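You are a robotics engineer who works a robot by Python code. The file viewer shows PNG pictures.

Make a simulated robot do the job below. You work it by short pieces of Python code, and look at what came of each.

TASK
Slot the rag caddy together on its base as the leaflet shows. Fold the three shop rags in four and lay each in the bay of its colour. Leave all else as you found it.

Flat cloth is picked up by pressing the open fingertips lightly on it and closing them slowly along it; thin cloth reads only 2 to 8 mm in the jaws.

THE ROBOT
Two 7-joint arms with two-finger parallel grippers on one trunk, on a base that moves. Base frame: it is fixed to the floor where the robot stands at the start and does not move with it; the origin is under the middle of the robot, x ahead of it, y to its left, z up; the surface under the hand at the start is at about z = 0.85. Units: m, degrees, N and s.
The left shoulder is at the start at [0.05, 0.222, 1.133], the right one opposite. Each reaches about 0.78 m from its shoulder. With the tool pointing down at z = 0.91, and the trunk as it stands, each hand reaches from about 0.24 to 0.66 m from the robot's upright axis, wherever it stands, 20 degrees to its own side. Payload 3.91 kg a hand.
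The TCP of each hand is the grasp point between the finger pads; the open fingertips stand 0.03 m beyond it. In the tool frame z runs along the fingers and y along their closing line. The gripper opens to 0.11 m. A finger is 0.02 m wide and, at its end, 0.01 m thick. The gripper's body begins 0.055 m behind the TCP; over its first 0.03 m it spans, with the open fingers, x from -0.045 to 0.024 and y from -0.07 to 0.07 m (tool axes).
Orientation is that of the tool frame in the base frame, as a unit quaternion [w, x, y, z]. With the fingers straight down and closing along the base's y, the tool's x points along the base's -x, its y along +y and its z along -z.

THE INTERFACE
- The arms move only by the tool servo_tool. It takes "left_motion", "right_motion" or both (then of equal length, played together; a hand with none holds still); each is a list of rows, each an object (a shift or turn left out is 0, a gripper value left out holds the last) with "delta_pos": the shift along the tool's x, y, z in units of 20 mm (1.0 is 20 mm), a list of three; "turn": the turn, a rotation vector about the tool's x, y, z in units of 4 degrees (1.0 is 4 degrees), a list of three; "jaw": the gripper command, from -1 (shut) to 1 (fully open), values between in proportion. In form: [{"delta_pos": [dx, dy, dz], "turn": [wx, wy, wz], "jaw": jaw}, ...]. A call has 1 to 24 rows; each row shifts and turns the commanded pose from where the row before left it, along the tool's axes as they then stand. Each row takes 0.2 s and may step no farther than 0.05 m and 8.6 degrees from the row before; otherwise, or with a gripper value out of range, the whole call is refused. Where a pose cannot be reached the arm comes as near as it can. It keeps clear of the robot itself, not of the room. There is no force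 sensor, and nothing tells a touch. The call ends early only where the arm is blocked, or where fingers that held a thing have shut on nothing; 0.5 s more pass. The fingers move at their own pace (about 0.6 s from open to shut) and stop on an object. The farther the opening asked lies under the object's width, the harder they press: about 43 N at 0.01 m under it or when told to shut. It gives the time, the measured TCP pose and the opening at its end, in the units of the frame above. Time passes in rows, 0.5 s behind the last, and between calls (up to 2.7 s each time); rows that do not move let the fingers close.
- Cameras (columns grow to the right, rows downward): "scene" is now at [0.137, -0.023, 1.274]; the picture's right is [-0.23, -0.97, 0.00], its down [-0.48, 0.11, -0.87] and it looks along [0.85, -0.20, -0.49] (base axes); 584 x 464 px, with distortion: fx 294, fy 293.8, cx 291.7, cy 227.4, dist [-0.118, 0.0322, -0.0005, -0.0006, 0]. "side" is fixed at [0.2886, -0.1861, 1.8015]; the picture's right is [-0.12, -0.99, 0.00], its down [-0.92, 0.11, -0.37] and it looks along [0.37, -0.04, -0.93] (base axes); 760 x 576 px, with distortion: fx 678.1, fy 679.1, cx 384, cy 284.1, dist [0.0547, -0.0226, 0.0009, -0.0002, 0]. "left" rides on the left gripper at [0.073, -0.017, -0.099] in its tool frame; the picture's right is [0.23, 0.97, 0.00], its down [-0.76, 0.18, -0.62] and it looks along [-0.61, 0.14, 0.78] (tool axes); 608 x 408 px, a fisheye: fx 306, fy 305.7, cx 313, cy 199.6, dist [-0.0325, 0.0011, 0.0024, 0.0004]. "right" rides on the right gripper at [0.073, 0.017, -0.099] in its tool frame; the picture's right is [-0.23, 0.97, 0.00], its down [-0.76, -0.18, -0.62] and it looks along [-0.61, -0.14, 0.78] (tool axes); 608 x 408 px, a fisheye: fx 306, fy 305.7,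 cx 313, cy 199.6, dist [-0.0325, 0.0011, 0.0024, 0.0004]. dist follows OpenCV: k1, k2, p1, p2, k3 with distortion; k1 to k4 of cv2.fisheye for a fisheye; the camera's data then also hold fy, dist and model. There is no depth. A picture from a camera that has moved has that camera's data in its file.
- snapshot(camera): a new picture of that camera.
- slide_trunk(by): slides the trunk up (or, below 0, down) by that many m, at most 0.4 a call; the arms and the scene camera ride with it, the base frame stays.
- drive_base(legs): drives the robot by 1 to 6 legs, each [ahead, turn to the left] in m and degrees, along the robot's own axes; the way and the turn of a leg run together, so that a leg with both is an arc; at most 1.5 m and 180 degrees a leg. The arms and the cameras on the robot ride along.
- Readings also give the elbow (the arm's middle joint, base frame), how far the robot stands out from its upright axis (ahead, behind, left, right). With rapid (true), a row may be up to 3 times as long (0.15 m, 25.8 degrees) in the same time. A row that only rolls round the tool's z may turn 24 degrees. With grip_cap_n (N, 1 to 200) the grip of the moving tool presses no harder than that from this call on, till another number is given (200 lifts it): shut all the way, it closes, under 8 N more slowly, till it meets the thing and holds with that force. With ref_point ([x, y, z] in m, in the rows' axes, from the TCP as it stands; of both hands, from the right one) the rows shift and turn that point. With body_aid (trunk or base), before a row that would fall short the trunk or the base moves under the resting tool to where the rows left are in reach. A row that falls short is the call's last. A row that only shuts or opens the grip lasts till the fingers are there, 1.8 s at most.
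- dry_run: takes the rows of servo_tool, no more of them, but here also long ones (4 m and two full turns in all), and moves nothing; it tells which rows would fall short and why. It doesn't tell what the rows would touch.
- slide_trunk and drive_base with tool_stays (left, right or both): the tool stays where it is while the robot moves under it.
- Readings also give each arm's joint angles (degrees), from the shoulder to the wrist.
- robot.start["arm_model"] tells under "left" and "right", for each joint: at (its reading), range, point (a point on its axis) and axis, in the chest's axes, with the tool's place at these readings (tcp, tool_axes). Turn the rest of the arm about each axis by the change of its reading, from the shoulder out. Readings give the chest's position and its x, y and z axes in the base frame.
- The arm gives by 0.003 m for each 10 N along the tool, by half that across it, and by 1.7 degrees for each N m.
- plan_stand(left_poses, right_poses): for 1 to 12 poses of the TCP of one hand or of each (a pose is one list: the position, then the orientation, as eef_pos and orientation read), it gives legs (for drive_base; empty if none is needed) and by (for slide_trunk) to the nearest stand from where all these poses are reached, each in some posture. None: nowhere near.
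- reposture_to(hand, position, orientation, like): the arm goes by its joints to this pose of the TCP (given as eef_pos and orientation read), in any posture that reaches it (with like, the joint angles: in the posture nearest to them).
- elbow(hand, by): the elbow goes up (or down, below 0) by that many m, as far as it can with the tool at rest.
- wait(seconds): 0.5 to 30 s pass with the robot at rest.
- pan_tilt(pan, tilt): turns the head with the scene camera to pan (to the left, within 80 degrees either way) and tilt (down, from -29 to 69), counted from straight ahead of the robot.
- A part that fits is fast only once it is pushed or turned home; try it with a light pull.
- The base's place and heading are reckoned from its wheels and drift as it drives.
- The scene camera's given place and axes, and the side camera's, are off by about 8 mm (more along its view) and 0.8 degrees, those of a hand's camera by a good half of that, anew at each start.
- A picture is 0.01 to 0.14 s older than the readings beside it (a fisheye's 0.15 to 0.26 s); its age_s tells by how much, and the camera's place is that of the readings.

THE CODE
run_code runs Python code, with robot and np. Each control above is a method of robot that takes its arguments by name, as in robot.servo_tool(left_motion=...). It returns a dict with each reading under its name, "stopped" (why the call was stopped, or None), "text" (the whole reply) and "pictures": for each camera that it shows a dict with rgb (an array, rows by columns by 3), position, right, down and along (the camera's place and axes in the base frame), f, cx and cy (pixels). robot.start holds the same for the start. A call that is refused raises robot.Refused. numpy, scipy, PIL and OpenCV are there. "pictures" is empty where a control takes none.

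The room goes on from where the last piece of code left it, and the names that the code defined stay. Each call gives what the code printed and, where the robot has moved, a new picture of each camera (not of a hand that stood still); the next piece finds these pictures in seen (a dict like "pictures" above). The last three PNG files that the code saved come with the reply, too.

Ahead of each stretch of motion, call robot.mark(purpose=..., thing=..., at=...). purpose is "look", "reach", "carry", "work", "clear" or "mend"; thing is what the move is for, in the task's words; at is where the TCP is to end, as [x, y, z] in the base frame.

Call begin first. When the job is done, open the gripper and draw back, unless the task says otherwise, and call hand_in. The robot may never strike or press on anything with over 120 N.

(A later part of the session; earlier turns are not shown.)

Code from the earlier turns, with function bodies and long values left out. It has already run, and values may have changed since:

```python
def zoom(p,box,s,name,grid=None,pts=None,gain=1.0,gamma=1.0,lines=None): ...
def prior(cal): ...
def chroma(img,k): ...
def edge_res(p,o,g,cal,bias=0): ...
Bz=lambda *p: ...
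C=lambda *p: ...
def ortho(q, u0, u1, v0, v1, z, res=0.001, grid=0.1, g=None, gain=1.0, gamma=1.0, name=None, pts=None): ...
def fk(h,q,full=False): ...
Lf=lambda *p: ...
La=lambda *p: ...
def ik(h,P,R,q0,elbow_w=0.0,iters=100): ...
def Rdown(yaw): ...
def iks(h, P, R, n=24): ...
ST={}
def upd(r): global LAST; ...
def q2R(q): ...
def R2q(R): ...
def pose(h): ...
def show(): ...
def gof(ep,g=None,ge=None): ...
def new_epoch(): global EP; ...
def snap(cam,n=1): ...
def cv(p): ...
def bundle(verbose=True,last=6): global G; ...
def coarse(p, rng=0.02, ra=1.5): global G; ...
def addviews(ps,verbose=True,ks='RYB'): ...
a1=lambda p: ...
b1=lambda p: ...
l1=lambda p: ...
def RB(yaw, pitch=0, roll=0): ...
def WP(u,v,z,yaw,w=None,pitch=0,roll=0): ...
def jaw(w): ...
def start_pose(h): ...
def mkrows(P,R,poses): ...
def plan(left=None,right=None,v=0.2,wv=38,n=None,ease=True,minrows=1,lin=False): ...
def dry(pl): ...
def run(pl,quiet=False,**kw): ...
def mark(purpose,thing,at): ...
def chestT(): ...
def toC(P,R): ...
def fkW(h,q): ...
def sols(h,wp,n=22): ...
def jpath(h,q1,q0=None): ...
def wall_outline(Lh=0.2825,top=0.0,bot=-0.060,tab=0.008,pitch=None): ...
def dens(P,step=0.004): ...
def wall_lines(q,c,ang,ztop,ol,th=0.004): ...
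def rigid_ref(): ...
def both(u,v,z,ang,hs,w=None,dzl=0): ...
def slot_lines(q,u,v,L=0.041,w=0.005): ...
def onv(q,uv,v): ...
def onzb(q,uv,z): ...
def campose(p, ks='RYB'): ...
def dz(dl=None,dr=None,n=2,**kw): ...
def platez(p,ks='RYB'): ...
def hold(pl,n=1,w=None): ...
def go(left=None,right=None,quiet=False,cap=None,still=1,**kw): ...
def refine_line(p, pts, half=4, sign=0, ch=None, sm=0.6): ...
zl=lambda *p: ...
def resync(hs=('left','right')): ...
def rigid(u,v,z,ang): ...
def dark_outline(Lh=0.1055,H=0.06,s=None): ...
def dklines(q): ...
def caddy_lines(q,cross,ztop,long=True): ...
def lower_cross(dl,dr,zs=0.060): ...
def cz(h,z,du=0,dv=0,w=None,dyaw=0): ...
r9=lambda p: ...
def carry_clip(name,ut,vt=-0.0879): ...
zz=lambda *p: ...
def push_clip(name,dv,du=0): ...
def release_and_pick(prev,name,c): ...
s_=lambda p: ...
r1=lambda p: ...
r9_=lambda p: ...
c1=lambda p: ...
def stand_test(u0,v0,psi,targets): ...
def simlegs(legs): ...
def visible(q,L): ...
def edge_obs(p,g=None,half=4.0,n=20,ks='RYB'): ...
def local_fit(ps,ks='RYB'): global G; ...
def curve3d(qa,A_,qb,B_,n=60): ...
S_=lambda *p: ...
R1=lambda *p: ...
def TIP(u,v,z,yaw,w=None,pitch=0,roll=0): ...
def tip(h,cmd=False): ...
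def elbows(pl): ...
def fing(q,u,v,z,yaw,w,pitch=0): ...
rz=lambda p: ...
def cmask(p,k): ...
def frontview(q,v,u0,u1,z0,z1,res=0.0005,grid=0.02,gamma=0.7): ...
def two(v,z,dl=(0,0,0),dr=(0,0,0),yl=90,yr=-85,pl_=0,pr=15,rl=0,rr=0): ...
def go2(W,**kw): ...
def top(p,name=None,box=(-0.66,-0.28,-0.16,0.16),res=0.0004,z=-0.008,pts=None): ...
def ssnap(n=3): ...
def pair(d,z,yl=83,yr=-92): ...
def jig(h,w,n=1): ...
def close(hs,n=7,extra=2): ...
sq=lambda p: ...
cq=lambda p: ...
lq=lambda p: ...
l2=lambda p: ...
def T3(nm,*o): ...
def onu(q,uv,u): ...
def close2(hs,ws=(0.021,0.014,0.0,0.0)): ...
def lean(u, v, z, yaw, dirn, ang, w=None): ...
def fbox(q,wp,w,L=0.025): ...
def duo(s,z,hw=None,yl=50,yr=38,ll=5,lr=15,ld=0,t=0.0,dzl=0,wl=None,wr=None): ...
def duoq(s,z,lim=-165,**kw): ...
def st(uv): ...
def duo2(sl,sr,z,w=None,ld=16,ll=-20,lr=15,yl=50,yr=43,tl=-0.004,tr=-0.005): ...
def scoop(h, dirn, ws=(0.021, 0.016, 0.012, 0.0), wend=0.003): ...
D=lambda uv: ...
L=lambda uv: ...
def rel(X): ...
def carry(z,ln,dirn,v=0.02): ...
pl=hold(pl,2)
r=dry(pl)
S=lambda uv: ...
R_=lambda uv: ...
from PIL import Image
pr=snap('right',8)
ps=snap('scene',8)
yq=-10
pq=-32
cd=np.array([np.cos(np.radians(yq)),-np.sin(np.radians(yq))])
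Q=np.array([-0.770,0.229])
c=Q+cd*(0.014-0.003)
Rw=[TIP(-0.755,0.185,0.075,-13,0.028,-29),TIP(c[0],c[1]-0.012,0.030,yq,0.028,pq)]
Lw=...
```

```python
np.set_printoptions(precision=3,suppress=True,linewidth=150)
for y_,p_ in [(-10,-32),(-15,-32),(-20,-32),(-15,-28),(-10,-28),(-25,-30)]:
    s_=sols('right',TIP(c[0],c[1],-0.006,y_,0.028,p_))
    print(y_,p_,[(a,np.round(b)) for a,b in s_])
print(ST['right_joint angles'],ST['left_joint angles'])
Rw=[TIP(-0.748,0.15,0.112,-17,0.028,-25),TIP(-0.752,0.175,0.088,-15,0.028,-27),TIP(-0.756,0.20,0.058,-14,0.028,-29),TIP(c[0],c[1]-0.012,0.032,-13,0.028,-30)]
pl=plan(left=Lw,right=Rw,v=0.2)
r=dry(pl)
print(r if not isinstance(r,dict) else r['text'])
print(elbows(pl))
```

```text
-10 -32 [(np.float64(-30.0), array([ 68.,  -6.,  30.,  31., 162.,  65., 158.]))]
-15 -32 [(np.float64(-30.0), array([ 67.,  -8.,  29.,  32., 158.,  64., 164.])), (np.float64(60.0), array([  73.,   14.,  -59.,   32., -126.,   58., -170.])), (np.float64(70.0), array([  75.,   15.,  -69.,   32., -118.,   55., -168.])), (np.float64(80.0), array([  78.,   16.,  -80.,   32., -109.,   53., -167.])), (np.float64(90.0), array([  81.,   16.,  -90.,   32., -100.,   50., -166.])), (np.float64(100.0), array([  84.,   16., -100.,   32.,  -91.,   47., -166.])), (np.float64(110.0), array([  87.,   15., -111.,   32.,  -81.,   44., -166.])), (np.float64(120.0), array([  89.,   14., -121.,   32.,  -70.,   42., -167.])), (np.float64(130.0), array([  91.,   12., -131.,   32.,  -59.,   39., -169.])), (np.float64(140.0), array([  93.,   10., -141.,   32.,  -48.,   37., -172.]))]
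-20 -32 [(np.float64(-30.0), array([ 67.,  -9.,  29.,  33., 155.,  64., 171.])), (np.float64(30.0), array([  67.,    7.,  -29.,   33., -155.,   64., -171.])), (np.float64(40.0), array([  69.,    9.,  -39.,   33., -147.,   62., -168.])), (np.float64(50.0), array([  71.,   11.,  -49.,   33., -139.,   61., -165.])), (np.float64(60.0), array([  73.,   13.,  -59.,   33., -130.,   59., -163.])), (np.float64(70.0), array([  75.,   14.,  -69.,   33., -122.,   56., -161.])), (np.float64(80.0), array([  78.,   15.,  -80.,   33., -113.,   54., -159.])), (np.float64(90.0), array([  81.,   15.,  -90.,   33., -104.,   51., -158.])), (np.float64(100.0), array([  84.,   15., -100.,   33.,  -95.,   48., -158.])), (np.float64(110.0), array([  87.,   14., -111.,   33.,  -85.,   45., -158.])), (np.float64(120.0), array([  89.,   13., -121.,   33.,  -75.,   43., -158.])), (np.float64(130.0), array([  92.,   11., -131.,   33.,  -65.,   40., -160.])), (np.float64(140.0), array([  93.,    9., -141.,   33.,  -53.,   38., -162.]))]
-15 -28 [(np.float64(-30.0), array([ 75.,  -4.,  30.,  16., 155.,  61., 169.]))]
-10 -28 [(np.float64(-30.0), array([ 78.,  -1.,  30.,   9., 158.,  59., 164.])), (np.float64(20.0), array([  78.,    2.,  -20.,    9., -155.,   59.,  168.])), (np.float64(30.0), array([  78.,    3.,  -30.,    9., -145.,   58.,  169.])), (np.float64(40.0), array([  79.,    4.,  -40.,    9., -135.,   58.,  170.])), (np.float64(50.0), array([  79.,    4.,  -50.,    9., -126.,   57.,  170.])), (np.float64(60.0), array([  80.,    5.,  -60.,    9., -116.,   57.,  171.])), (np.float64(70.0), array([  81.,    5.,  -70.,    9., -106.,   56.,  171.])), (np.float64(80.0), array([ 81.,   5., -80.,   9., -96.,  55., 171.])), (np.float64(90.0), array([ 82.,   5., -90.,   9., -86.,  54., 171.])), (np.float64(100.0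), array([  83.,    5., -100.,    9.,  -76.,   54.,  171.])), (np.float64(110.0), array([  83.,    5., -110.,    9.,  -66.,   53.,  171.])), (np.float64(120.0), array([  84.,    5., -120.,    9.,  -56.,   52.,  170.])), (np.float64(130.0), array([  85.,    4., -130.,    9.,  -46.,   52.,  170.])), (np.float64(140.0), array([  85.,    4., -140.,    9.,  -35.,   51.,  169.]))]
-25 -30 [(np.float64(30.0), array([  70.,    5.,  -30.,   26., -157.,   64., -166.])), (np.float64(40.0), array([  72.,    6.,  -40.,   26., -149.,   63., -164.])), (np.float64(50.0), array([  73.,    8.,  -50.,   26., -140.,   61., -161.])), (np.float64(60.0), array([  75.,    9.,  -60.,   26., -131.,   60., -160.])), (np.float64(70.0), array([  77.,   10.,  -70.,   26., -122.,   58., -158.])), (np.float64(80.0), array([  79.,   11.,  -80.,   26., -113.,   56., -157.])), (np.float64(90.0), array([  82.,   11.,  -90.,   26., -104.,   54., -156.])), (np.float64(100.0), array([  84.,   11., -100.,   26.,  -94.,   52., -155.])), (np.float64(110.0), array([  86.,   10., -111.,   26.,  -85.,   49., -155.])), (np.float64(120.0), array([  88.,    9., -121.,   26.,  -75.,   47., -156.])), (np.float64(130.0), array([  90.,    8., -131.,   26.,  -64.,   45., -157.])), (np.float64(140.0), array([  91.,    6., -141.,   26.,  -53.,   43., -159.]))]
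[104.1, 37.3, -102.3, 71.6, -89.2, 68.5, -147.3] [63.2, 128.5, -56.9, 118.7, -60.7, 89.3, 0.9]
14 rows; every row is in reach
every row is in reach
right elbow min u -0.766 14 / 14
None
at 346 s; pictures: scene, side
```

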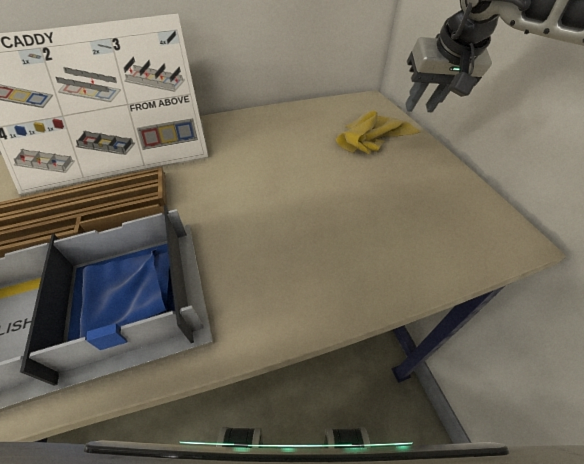

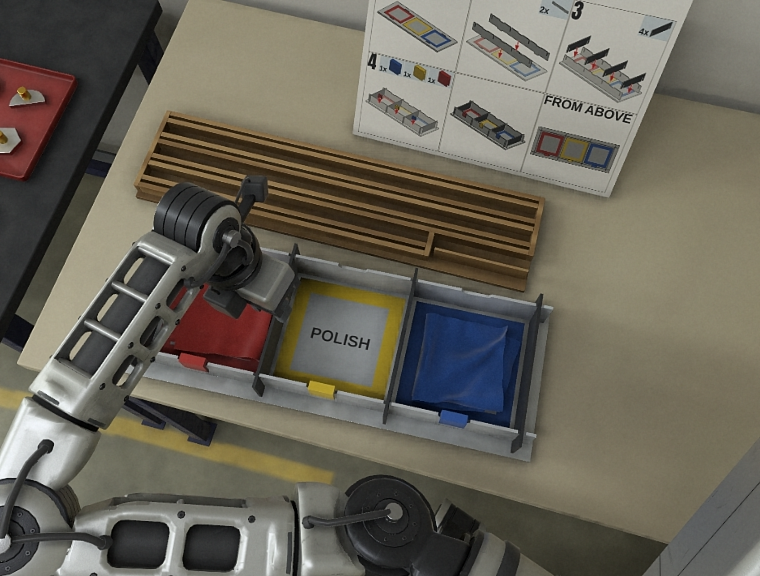

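```python
Rw=[TIP(-0.748,0.15,0.112,-18,0.028,-26),TIP(-0.752,0.175,0.088,-18,0.028,-28),TIP(-0.756,0.198,0.058,-17,0.028,-30),TIP(-0.759,0.216,0.030,-17,0.028,-32)]
pl=plan(left=Lw,right=Rw,v=0.2)
pl=hold(pl,2) or pl
r=dry(pl)
if 'short' not in r['text']:
    mark('reach','yellow rag',[-0.759,0.229,-0.006])
    run(pl)
print(tip('left'),tip('right'),ST['right_joint angles'],ST['left_joint angles'])
pr2=snap('right',6)
zoom(pr2,(170,20,470,240),4,'a.png',gamma=0.8)
top(pr2,'c.png',box=(-0.86,-0.64,0.16,0.32),res=0.0002,z=-0.004)
```

```text
16 rows; every row is in reach
left B [-0.296  0.039  0.2  ] err mm [-0.  -1.   0.5] rot(tool) [-0.19 -0.25 -0.24] w 0.0279 q [92, 46, -68, 113, -79, 103, -14] t 349.2
right B [-0.755  0.2    0.055] err mm [-0.3 -0.7 -0.1] rot(tool) [ 0.01 -0.1   0.24] w 0.0276 q [90, 22, -103, 46, -95, 50, -155] t 349.2
[-0.3    0.039  0.171] [-0.759  0.215  0.03 ] [89.5, 22.5, -102.8, 46.2, -94.6, 50.5, -154.6] [91.7, 45.6, -67.8, 113.3, -79.1, 103.2, -14.2]
at 349 s; pictures: scene, right, left, side, a.png, c.png
```

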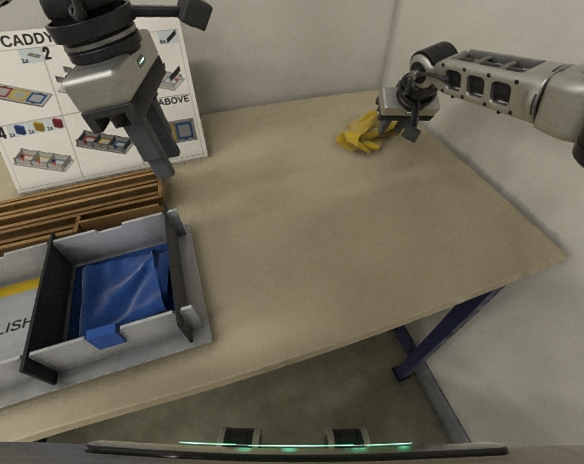

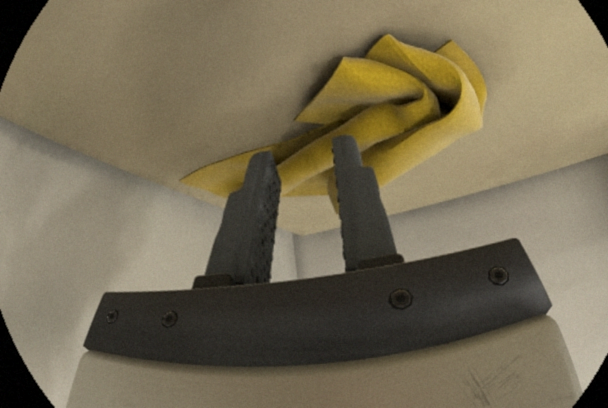

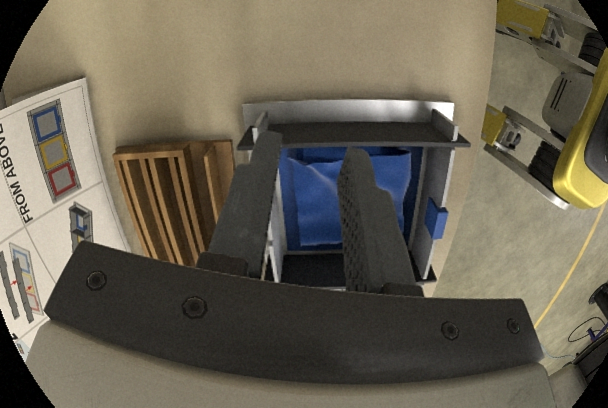

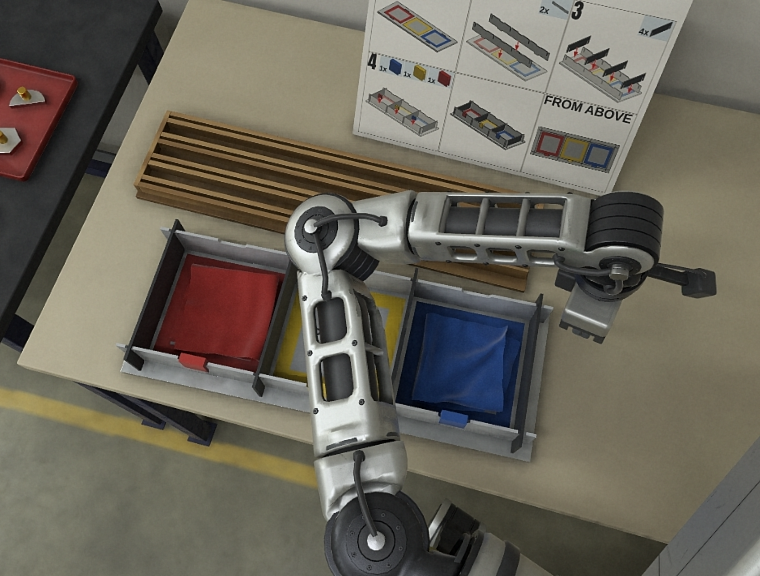

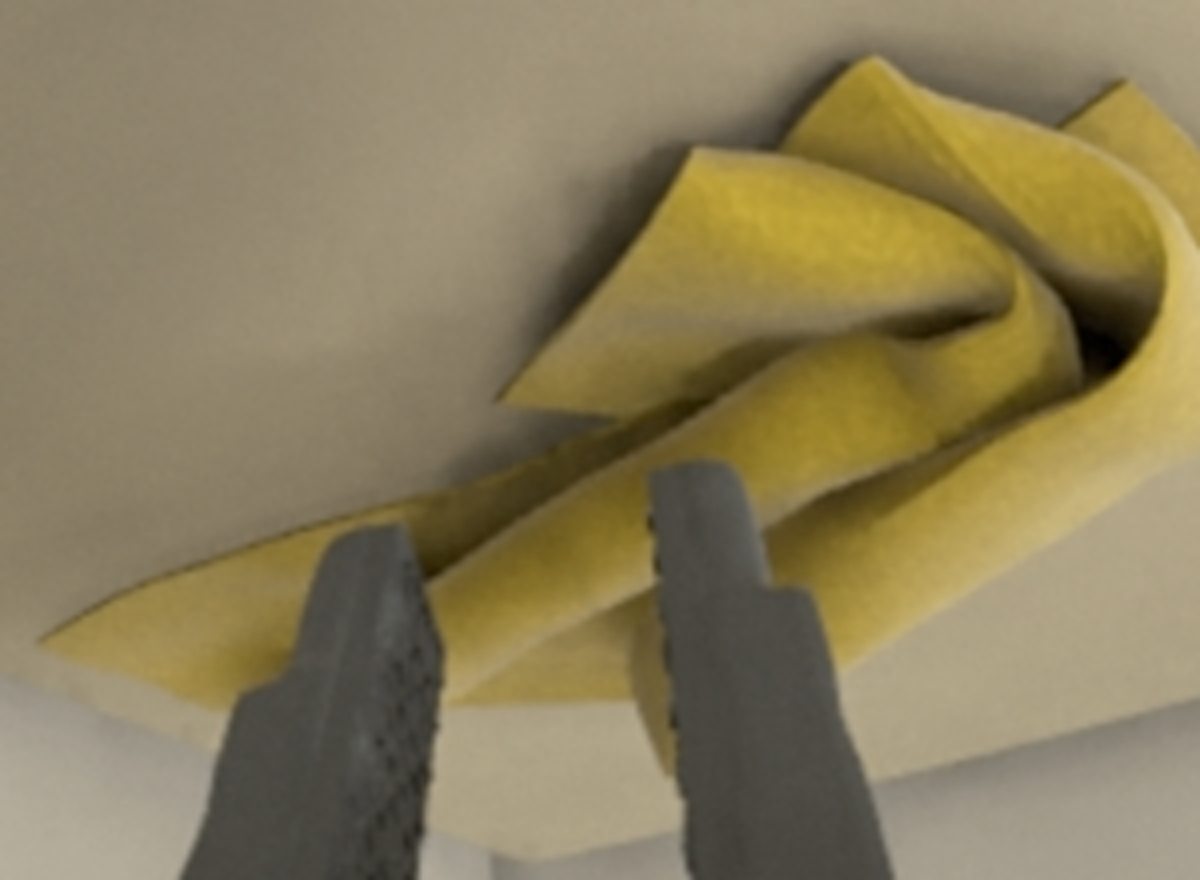

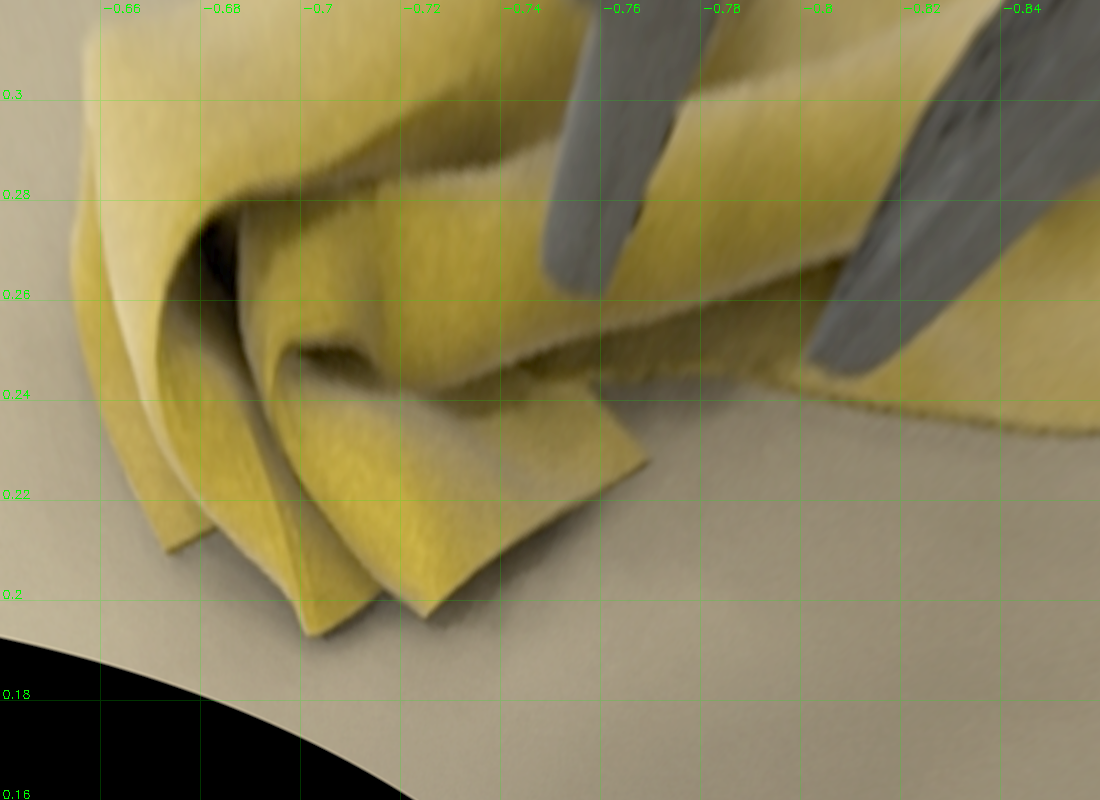

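```python
for nm,a,b in [('Q',(565,403),(497,401)),('P1',(68,693),(38,641)),('A',(725,163),(693,148)),('B',(857,84),(875,55)),('R',(1070,90),(1128,79))]:
    T3(nm,(pr,(225,40),6,a),(pr2,(170,20),4,b))
print(fing(pr2,-0.759,0.229,-0.006,-17,0.028,-32))
Lz=fing(pr2,-0.759,0.2305,-0.006,-17,0.028,-32)
try:
    zoom(pr2,(250,40,420,170),7,'a.png',gamma=0.8,lines=Lz)
except Exception as e:
    print(e)
```

```text
Q [-0.774  0.228 -0.005] [[0.3, 0.1], [-0.5, -0.2]]
P1 [-0.896  0.24  -0.01 ] [[0.2, 0.2], [-0.3, -0.2]]
A [-0.728  0.193 -0.002] [[0.5, -0.0], [-1.0, -0.0]]
B [-0.704  0.186  0.003] [[0.2, -0.3], [-0.5, 0.5]]
R [-0.675  0.209 -0.004] [[0.0, -0.0], [-0.0, 0.0]]
[array([[297.862, 130.164],
       [289.045, 100.081],
       [272.364, 104.164],
       [281.863, 133.762],
       [297.862, 130.164]]), array([[343.88 , 120.657],
       [337.228,  89.613],
       [354.603,  86.317],
       [360.432, 117.541],
       [343.88 , 120.657]])]
at 349 s; pictures: a.png
```

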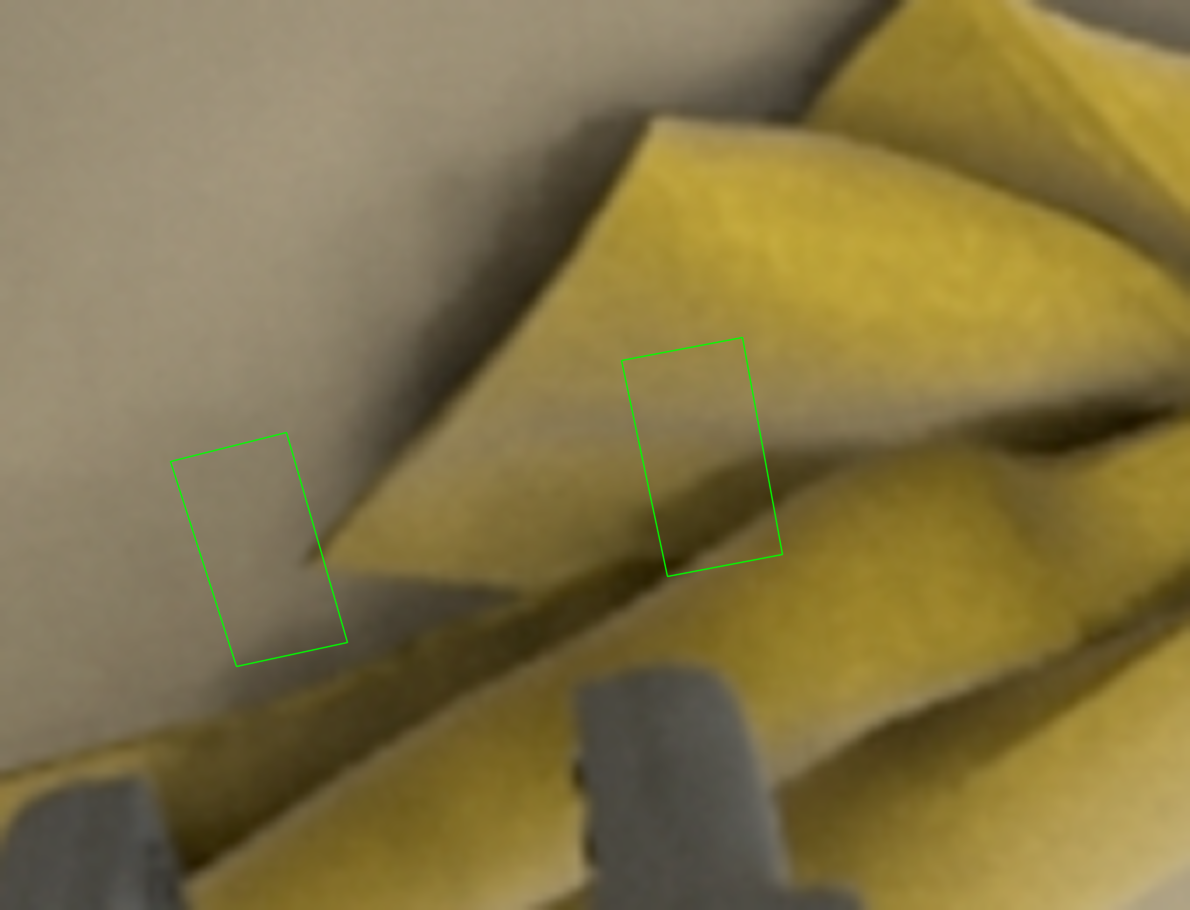

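```python
mark('reach','yellow rag',[-0.7633,0.2302,-0.006])
go(right=[TIP(-0.7625,0.226,0.009,-14,0.028,-31),TIP(-0.7633,0.2302,-0.0062,-13,0.028,-30)],v=0.06,still=2)
print(tip('right'),tip('right',True))
pr3=snap('right',4)
zoom(pr3,(220,70,420,230),6,'a.png',gamma=0.8)
```

```text
right B [-0.759  0.214  0.021] err mm [ 0.6 -1.8  0.7] rot(tool) [ 0.12 -0.49  0.69] w 0.0276 q [84, 14, -98, 28, -88, 50, -172] t 350.9
  chest tilt 0.0001 0.0
[-0.763  0.229 -0.005] [-0.763  0.23  -0.006]
at 351 s; pictures: scene, right, side, a.png
```

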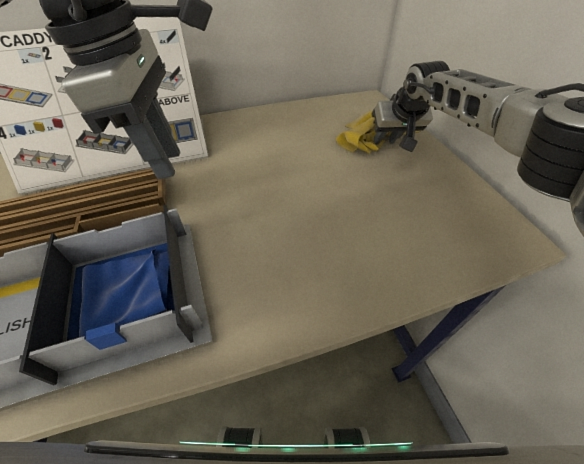

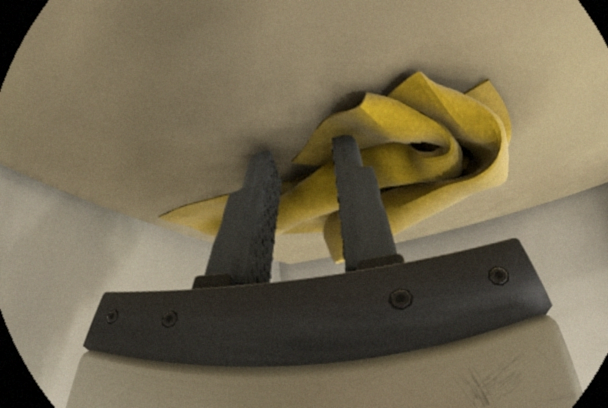

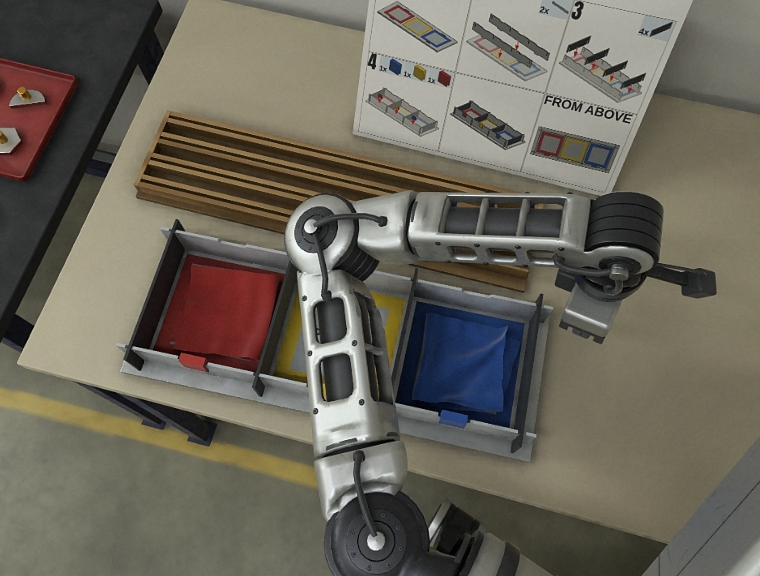

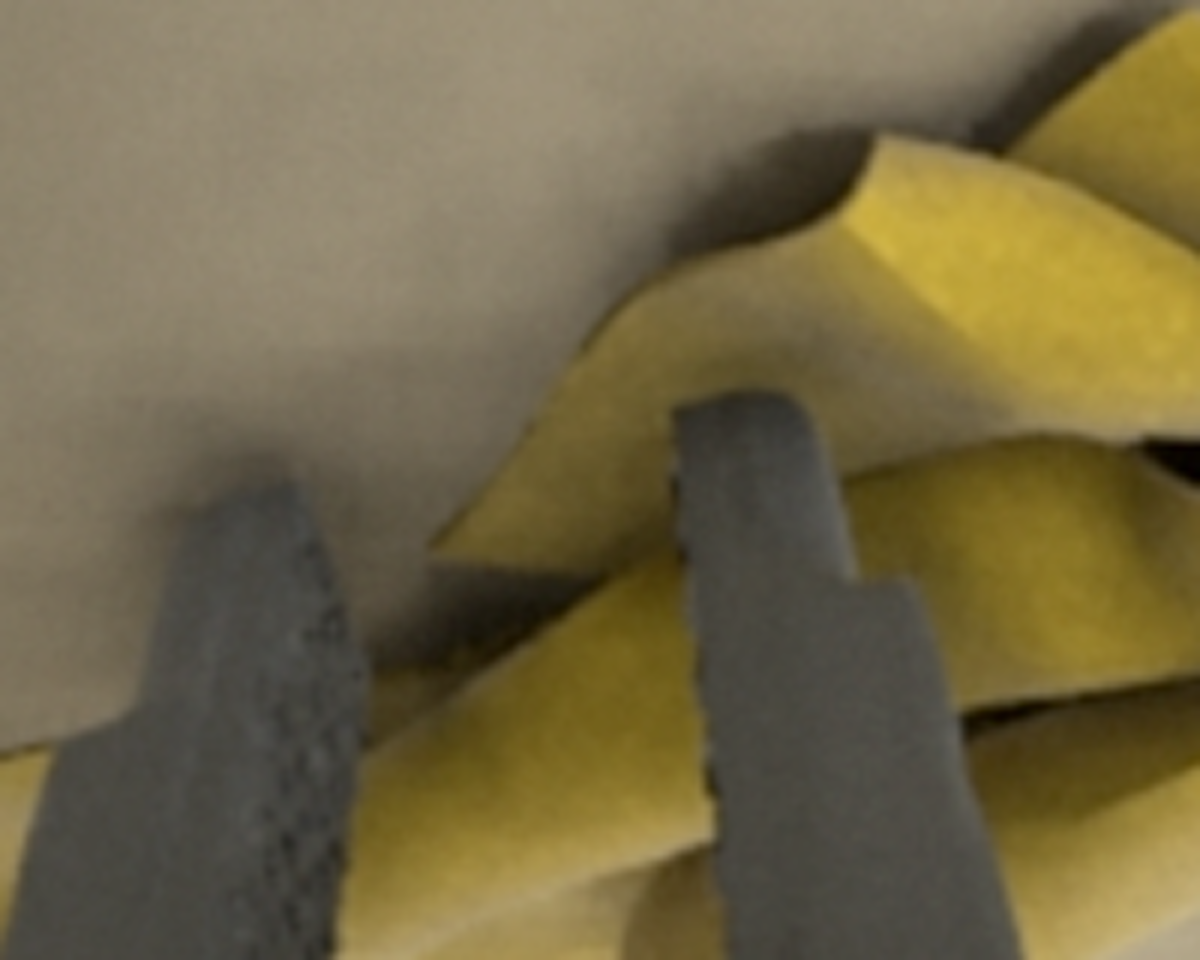

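```python
mark('work','yellow rag',[-0.763,0.229,-0.006])
W=[TIP(-0.7628,0.2298,-0.0064,-13.6,0.021,-30),TIP(-0.7622,0.2296,-0.0065,-14.2,0.015,-30),TIP(-0.7616,0.2294,-0.0064,-14.6,0.010,-30),TIP(-0.7612,0.229,-0.0062,-15,0.0,-30)]
pl=plan(right=W,n=4,ease=False,lin=True)
print(pl.keys() if isinstance(pl,dict) else type(pl))
print(pl)
```

```text
dict_keys(['right'])
{'right': [(array([ 0.534, -0.95 ,  0.882]), array([[-0.729,  0.539,  0.421],
       [ 0.467,  0.842, -0.27 ],
       [-0.5  ,  0.   , -0.866]]), 0.021), (array([ 0.534, -0.95 ,  0.882]), array([[-0.724,  0.548,  0.418],
       [ 0.474,  0.837, -0.274],
       [-0.5  ,  0.   , -0.866]]), 0.015), (array([ 0.534, -0.949,  0.882]), array([[-0.721,  0.554,  0.416],
       [ 0.48 ,  0.833, -0.277],
       [-0.5  , -0.   , -0.866]]), 0.01), (array([ 0.534, -0.948,  0.882]), array([[-0.718,  0.559,  0.414],
       [ 0.485,  0.829, -0.28 ],
       [-0.5  ,  0.   , -0.866]]), 0.0)]}
at 351 s; pictures: none, as the robot has not moved
```

```python
run(pl)
print(ST['right_gripper_width'],tip('right'))
pr4=snap('right',3)
zoom(pr4,(220,70,420,230),6,'a.png',gamma=0.8)
```

```text
right B [-0.758  0.214  0.021] err mm [-0.7 -0.4  0.7] rot(tool) [-0.25 -0.32  0.25] w 0.0 q [84, 14, -99, 28, -89, 50, -169] t 351.9
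0.0 [-0.762  0.229 -0.005]
at 352 s; pictures: scene, right, side, a.png
```

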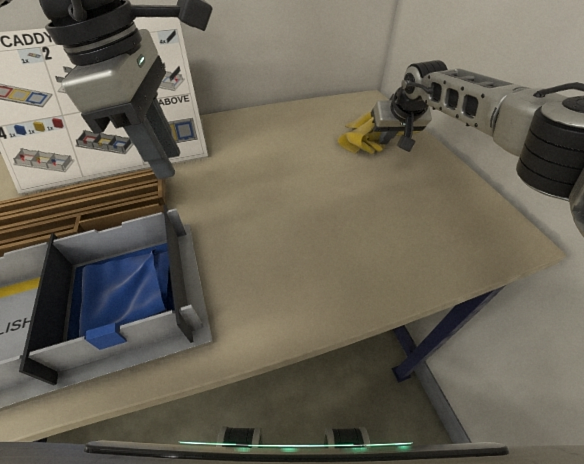

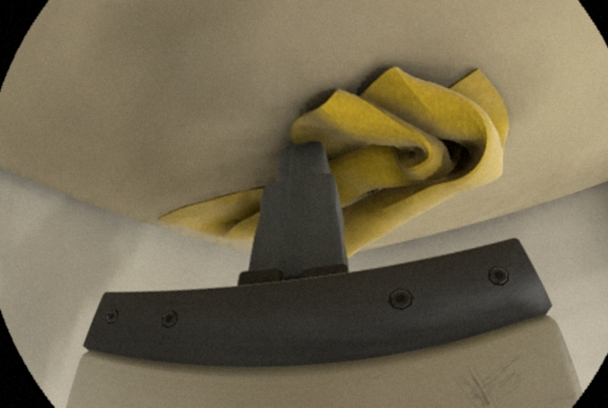

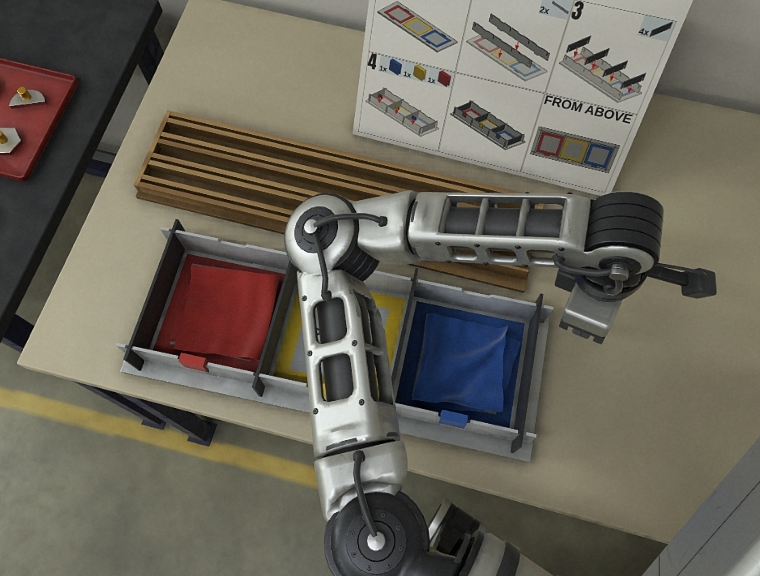

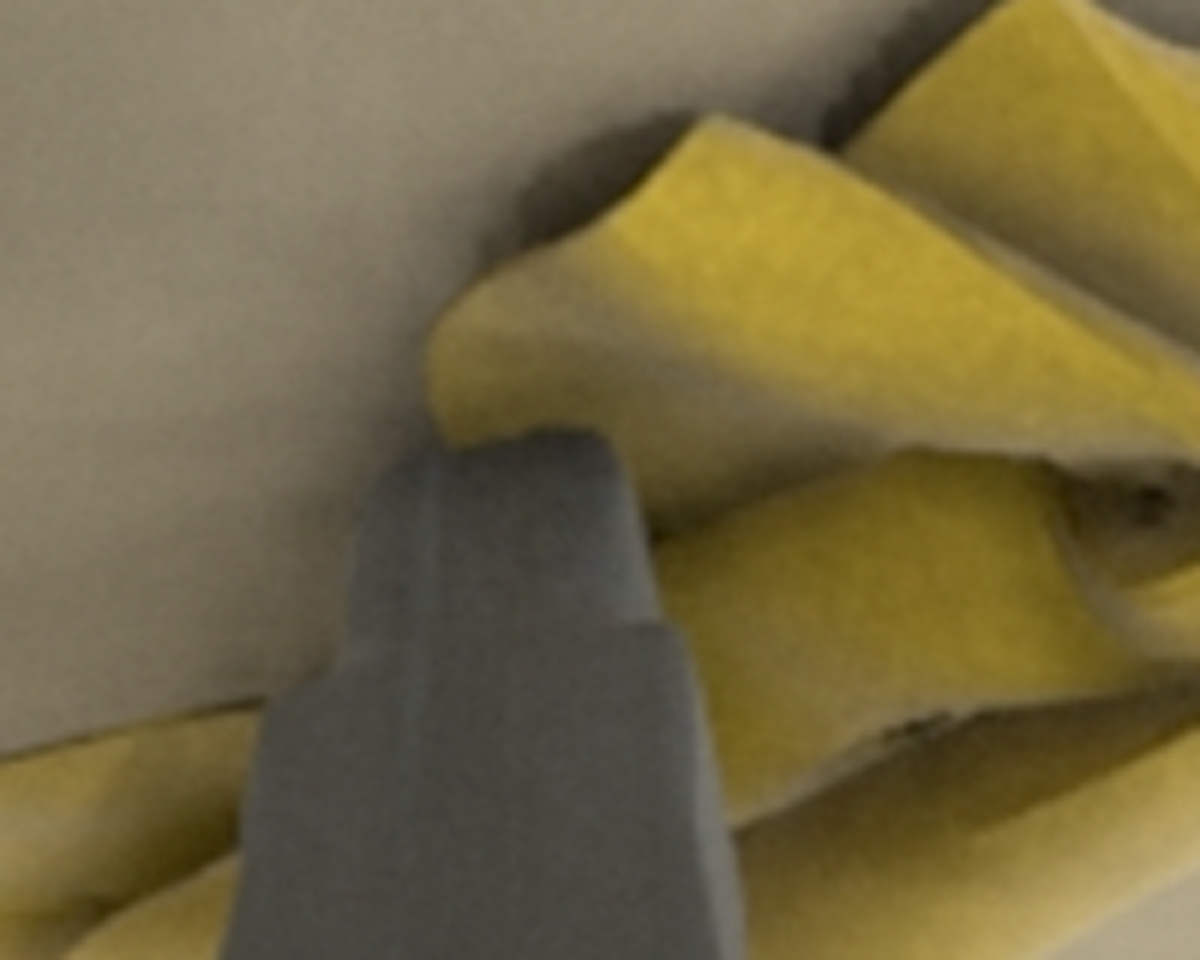

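```python
r=robot.snapshot(camera='right')
print({k:v for k,v in r.items() if 'width' in k or k=='t'})
ps=snap('scene',8)
zoom(ps,(335,95,425,165),13,'b.png',gamma=0.7)
pr4=snap('right',8)
zoom(pr4,(250,90,370,200),9,'a.png',gamma=0.6)
```

```text
{}
at 352 s; pictures: b.png, a.png
```

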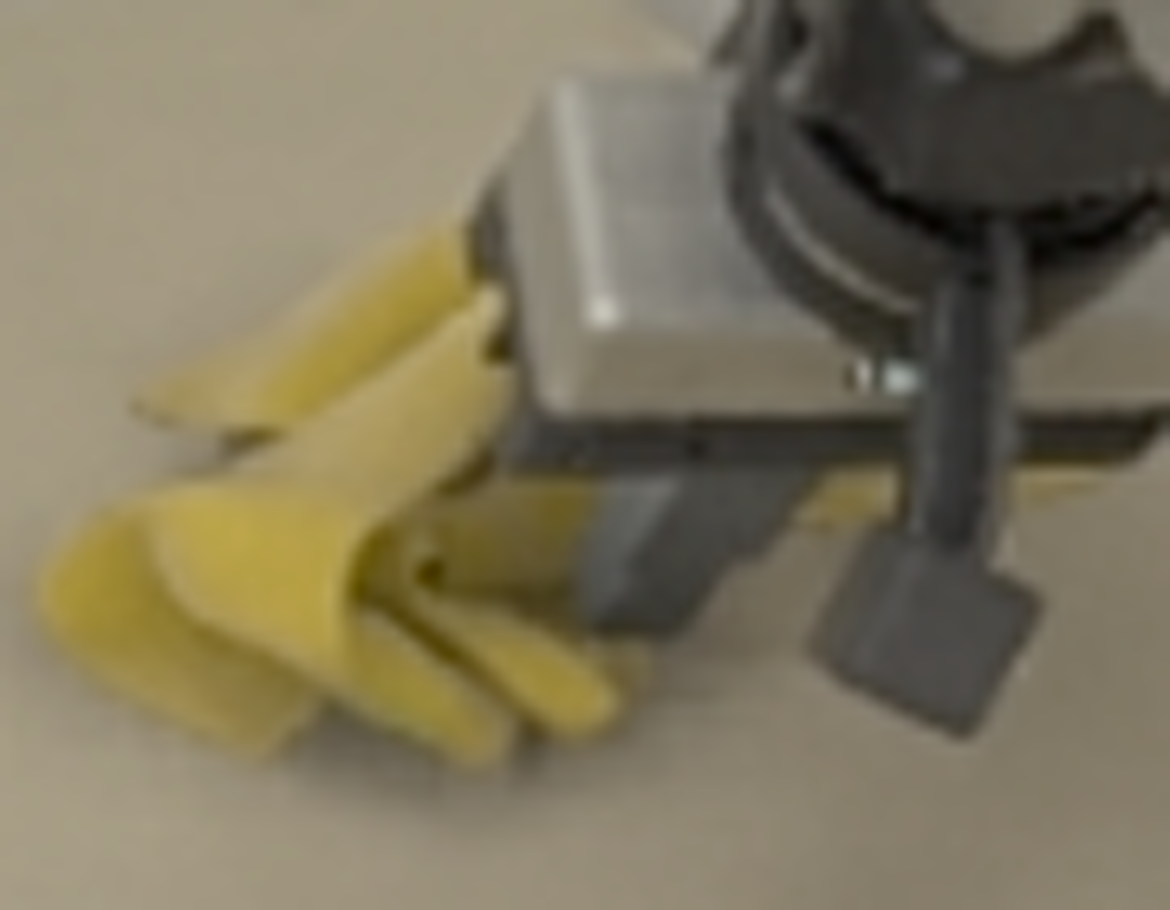

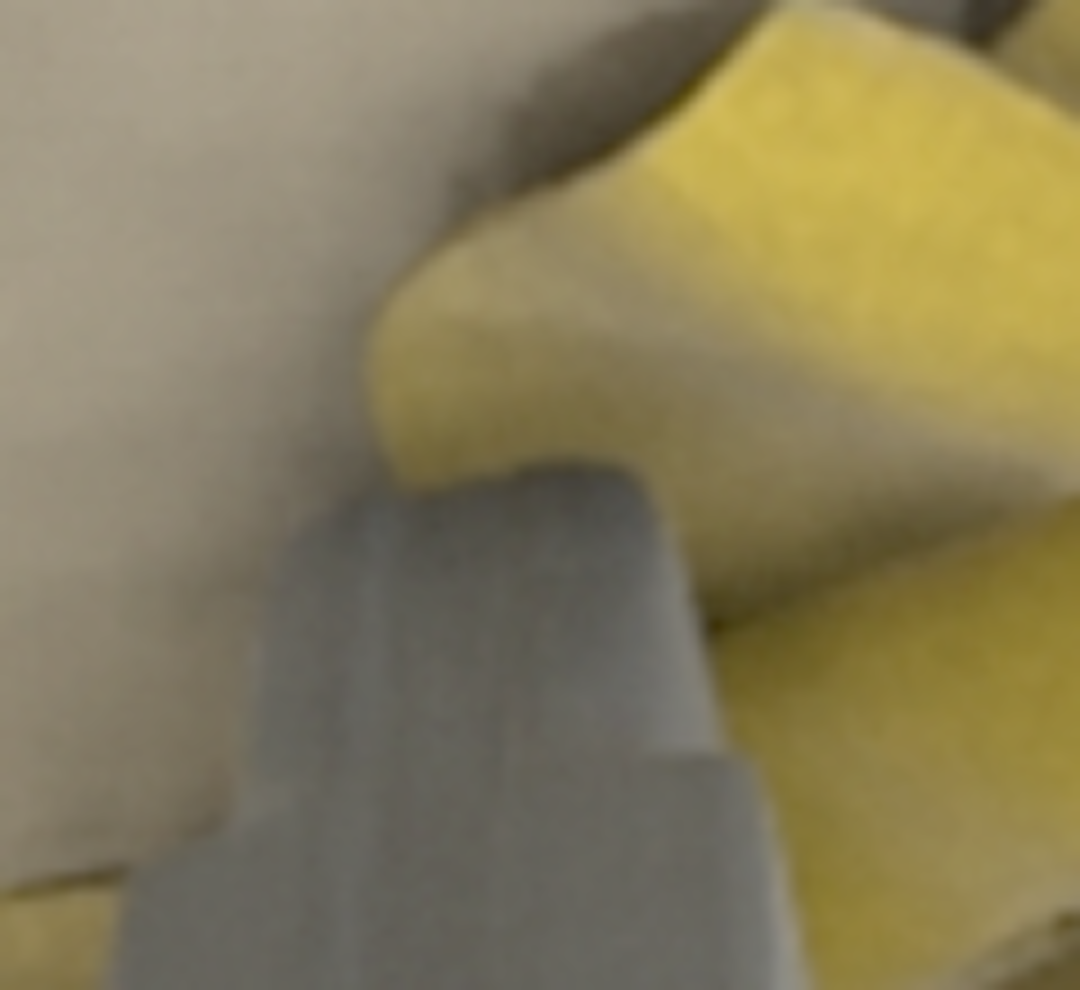

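```python
mark('work','yellow rag',[-0.763,0.222,0.008])
go(right=[TIP(-0.763,0.222,0.008,-17,0.0,-30)],v=0.06,still=2)
pr5=snap('right',4)
zoom(pr5,(220,60,420,220),6,'a.png',gamma=0.7)
```

```text
right B [-0.759  0.207  0.034] err mm [-0.5 -0.5  0.2] rot(tool) [-0.12 -0.29  0.36] w 0.0 q [86, 18, -101, 36, -91, 51, -162] t 352.7
  chest tilt 0.0 0.0
at 353 s; pictures: scene, right, side, a.png
```

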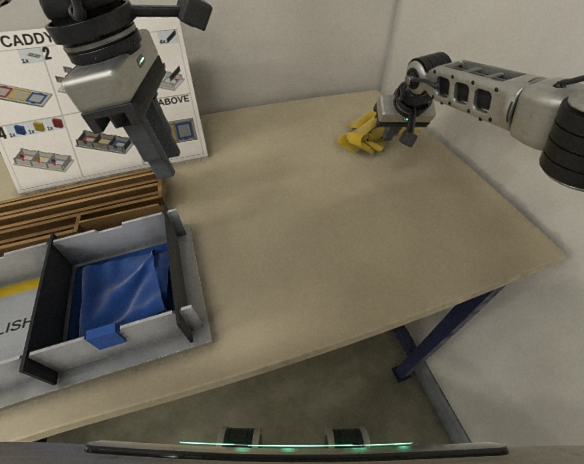

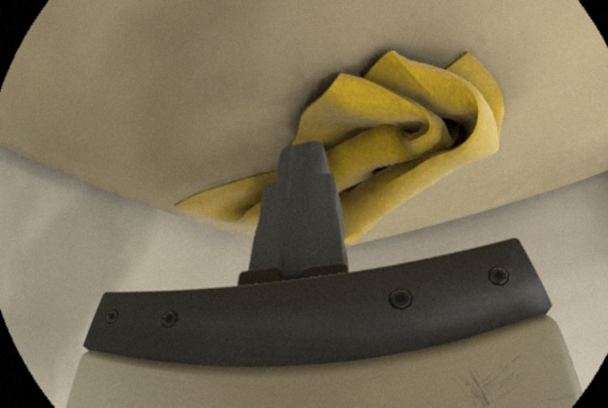

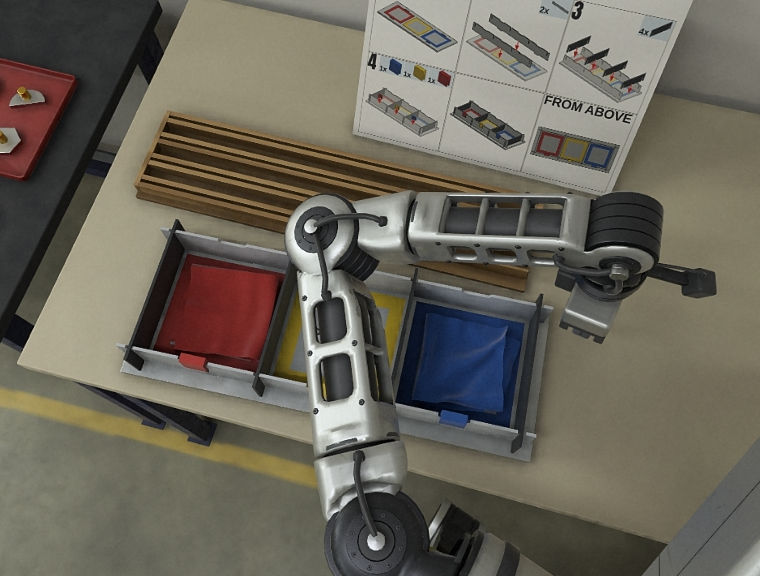

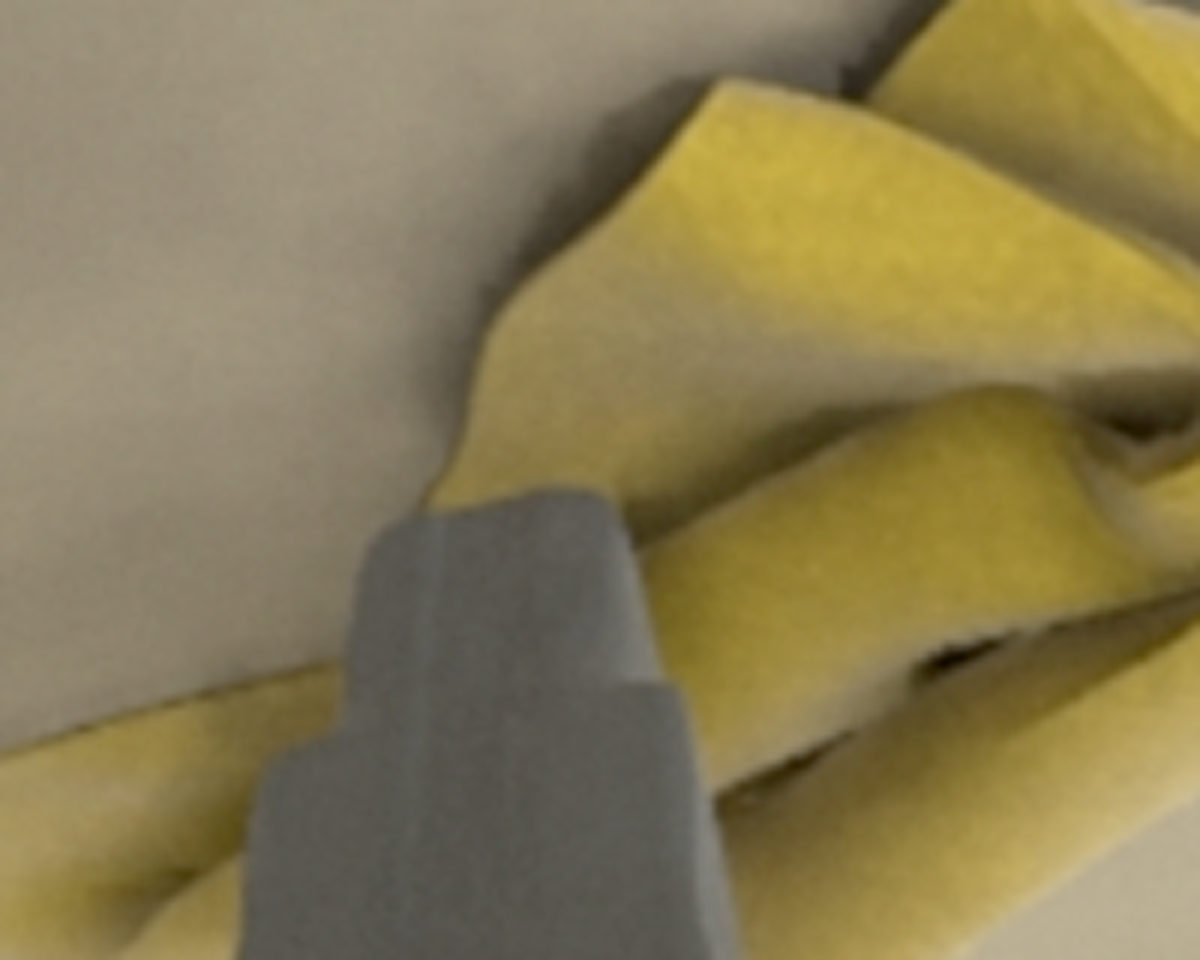

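```python
mark('mend','yellow rag',[-0.766,0.226,0.006])
go(right=[TIP(-0.766,0.225,0.007,-17,0.032,-30)],v=0.06,still=2)
pr6=snap('right',8)
zoom(pr6,(220,60,420,220),6,'a.png',gamma=0.7)
top(pr6,'c.png',box=(-0.82,-0.68,0.18,0.28),res=0.00013,z=-0.005)
print(tip('right'))
```

```text
right B [-0.762  0.21   0.033] err mm [-0.6 -1.1 -0. ] rot(tool) [-0.12 -0.29  0.36] w 0.0321 q [86, 17, -100, 33, -90, 51, -164] t 353.4
  chest tilt 0.0 0.0001
[-0.767  0.224  0.007]
at 353 s; pictures: scene, right, side, a.png, c.png
```

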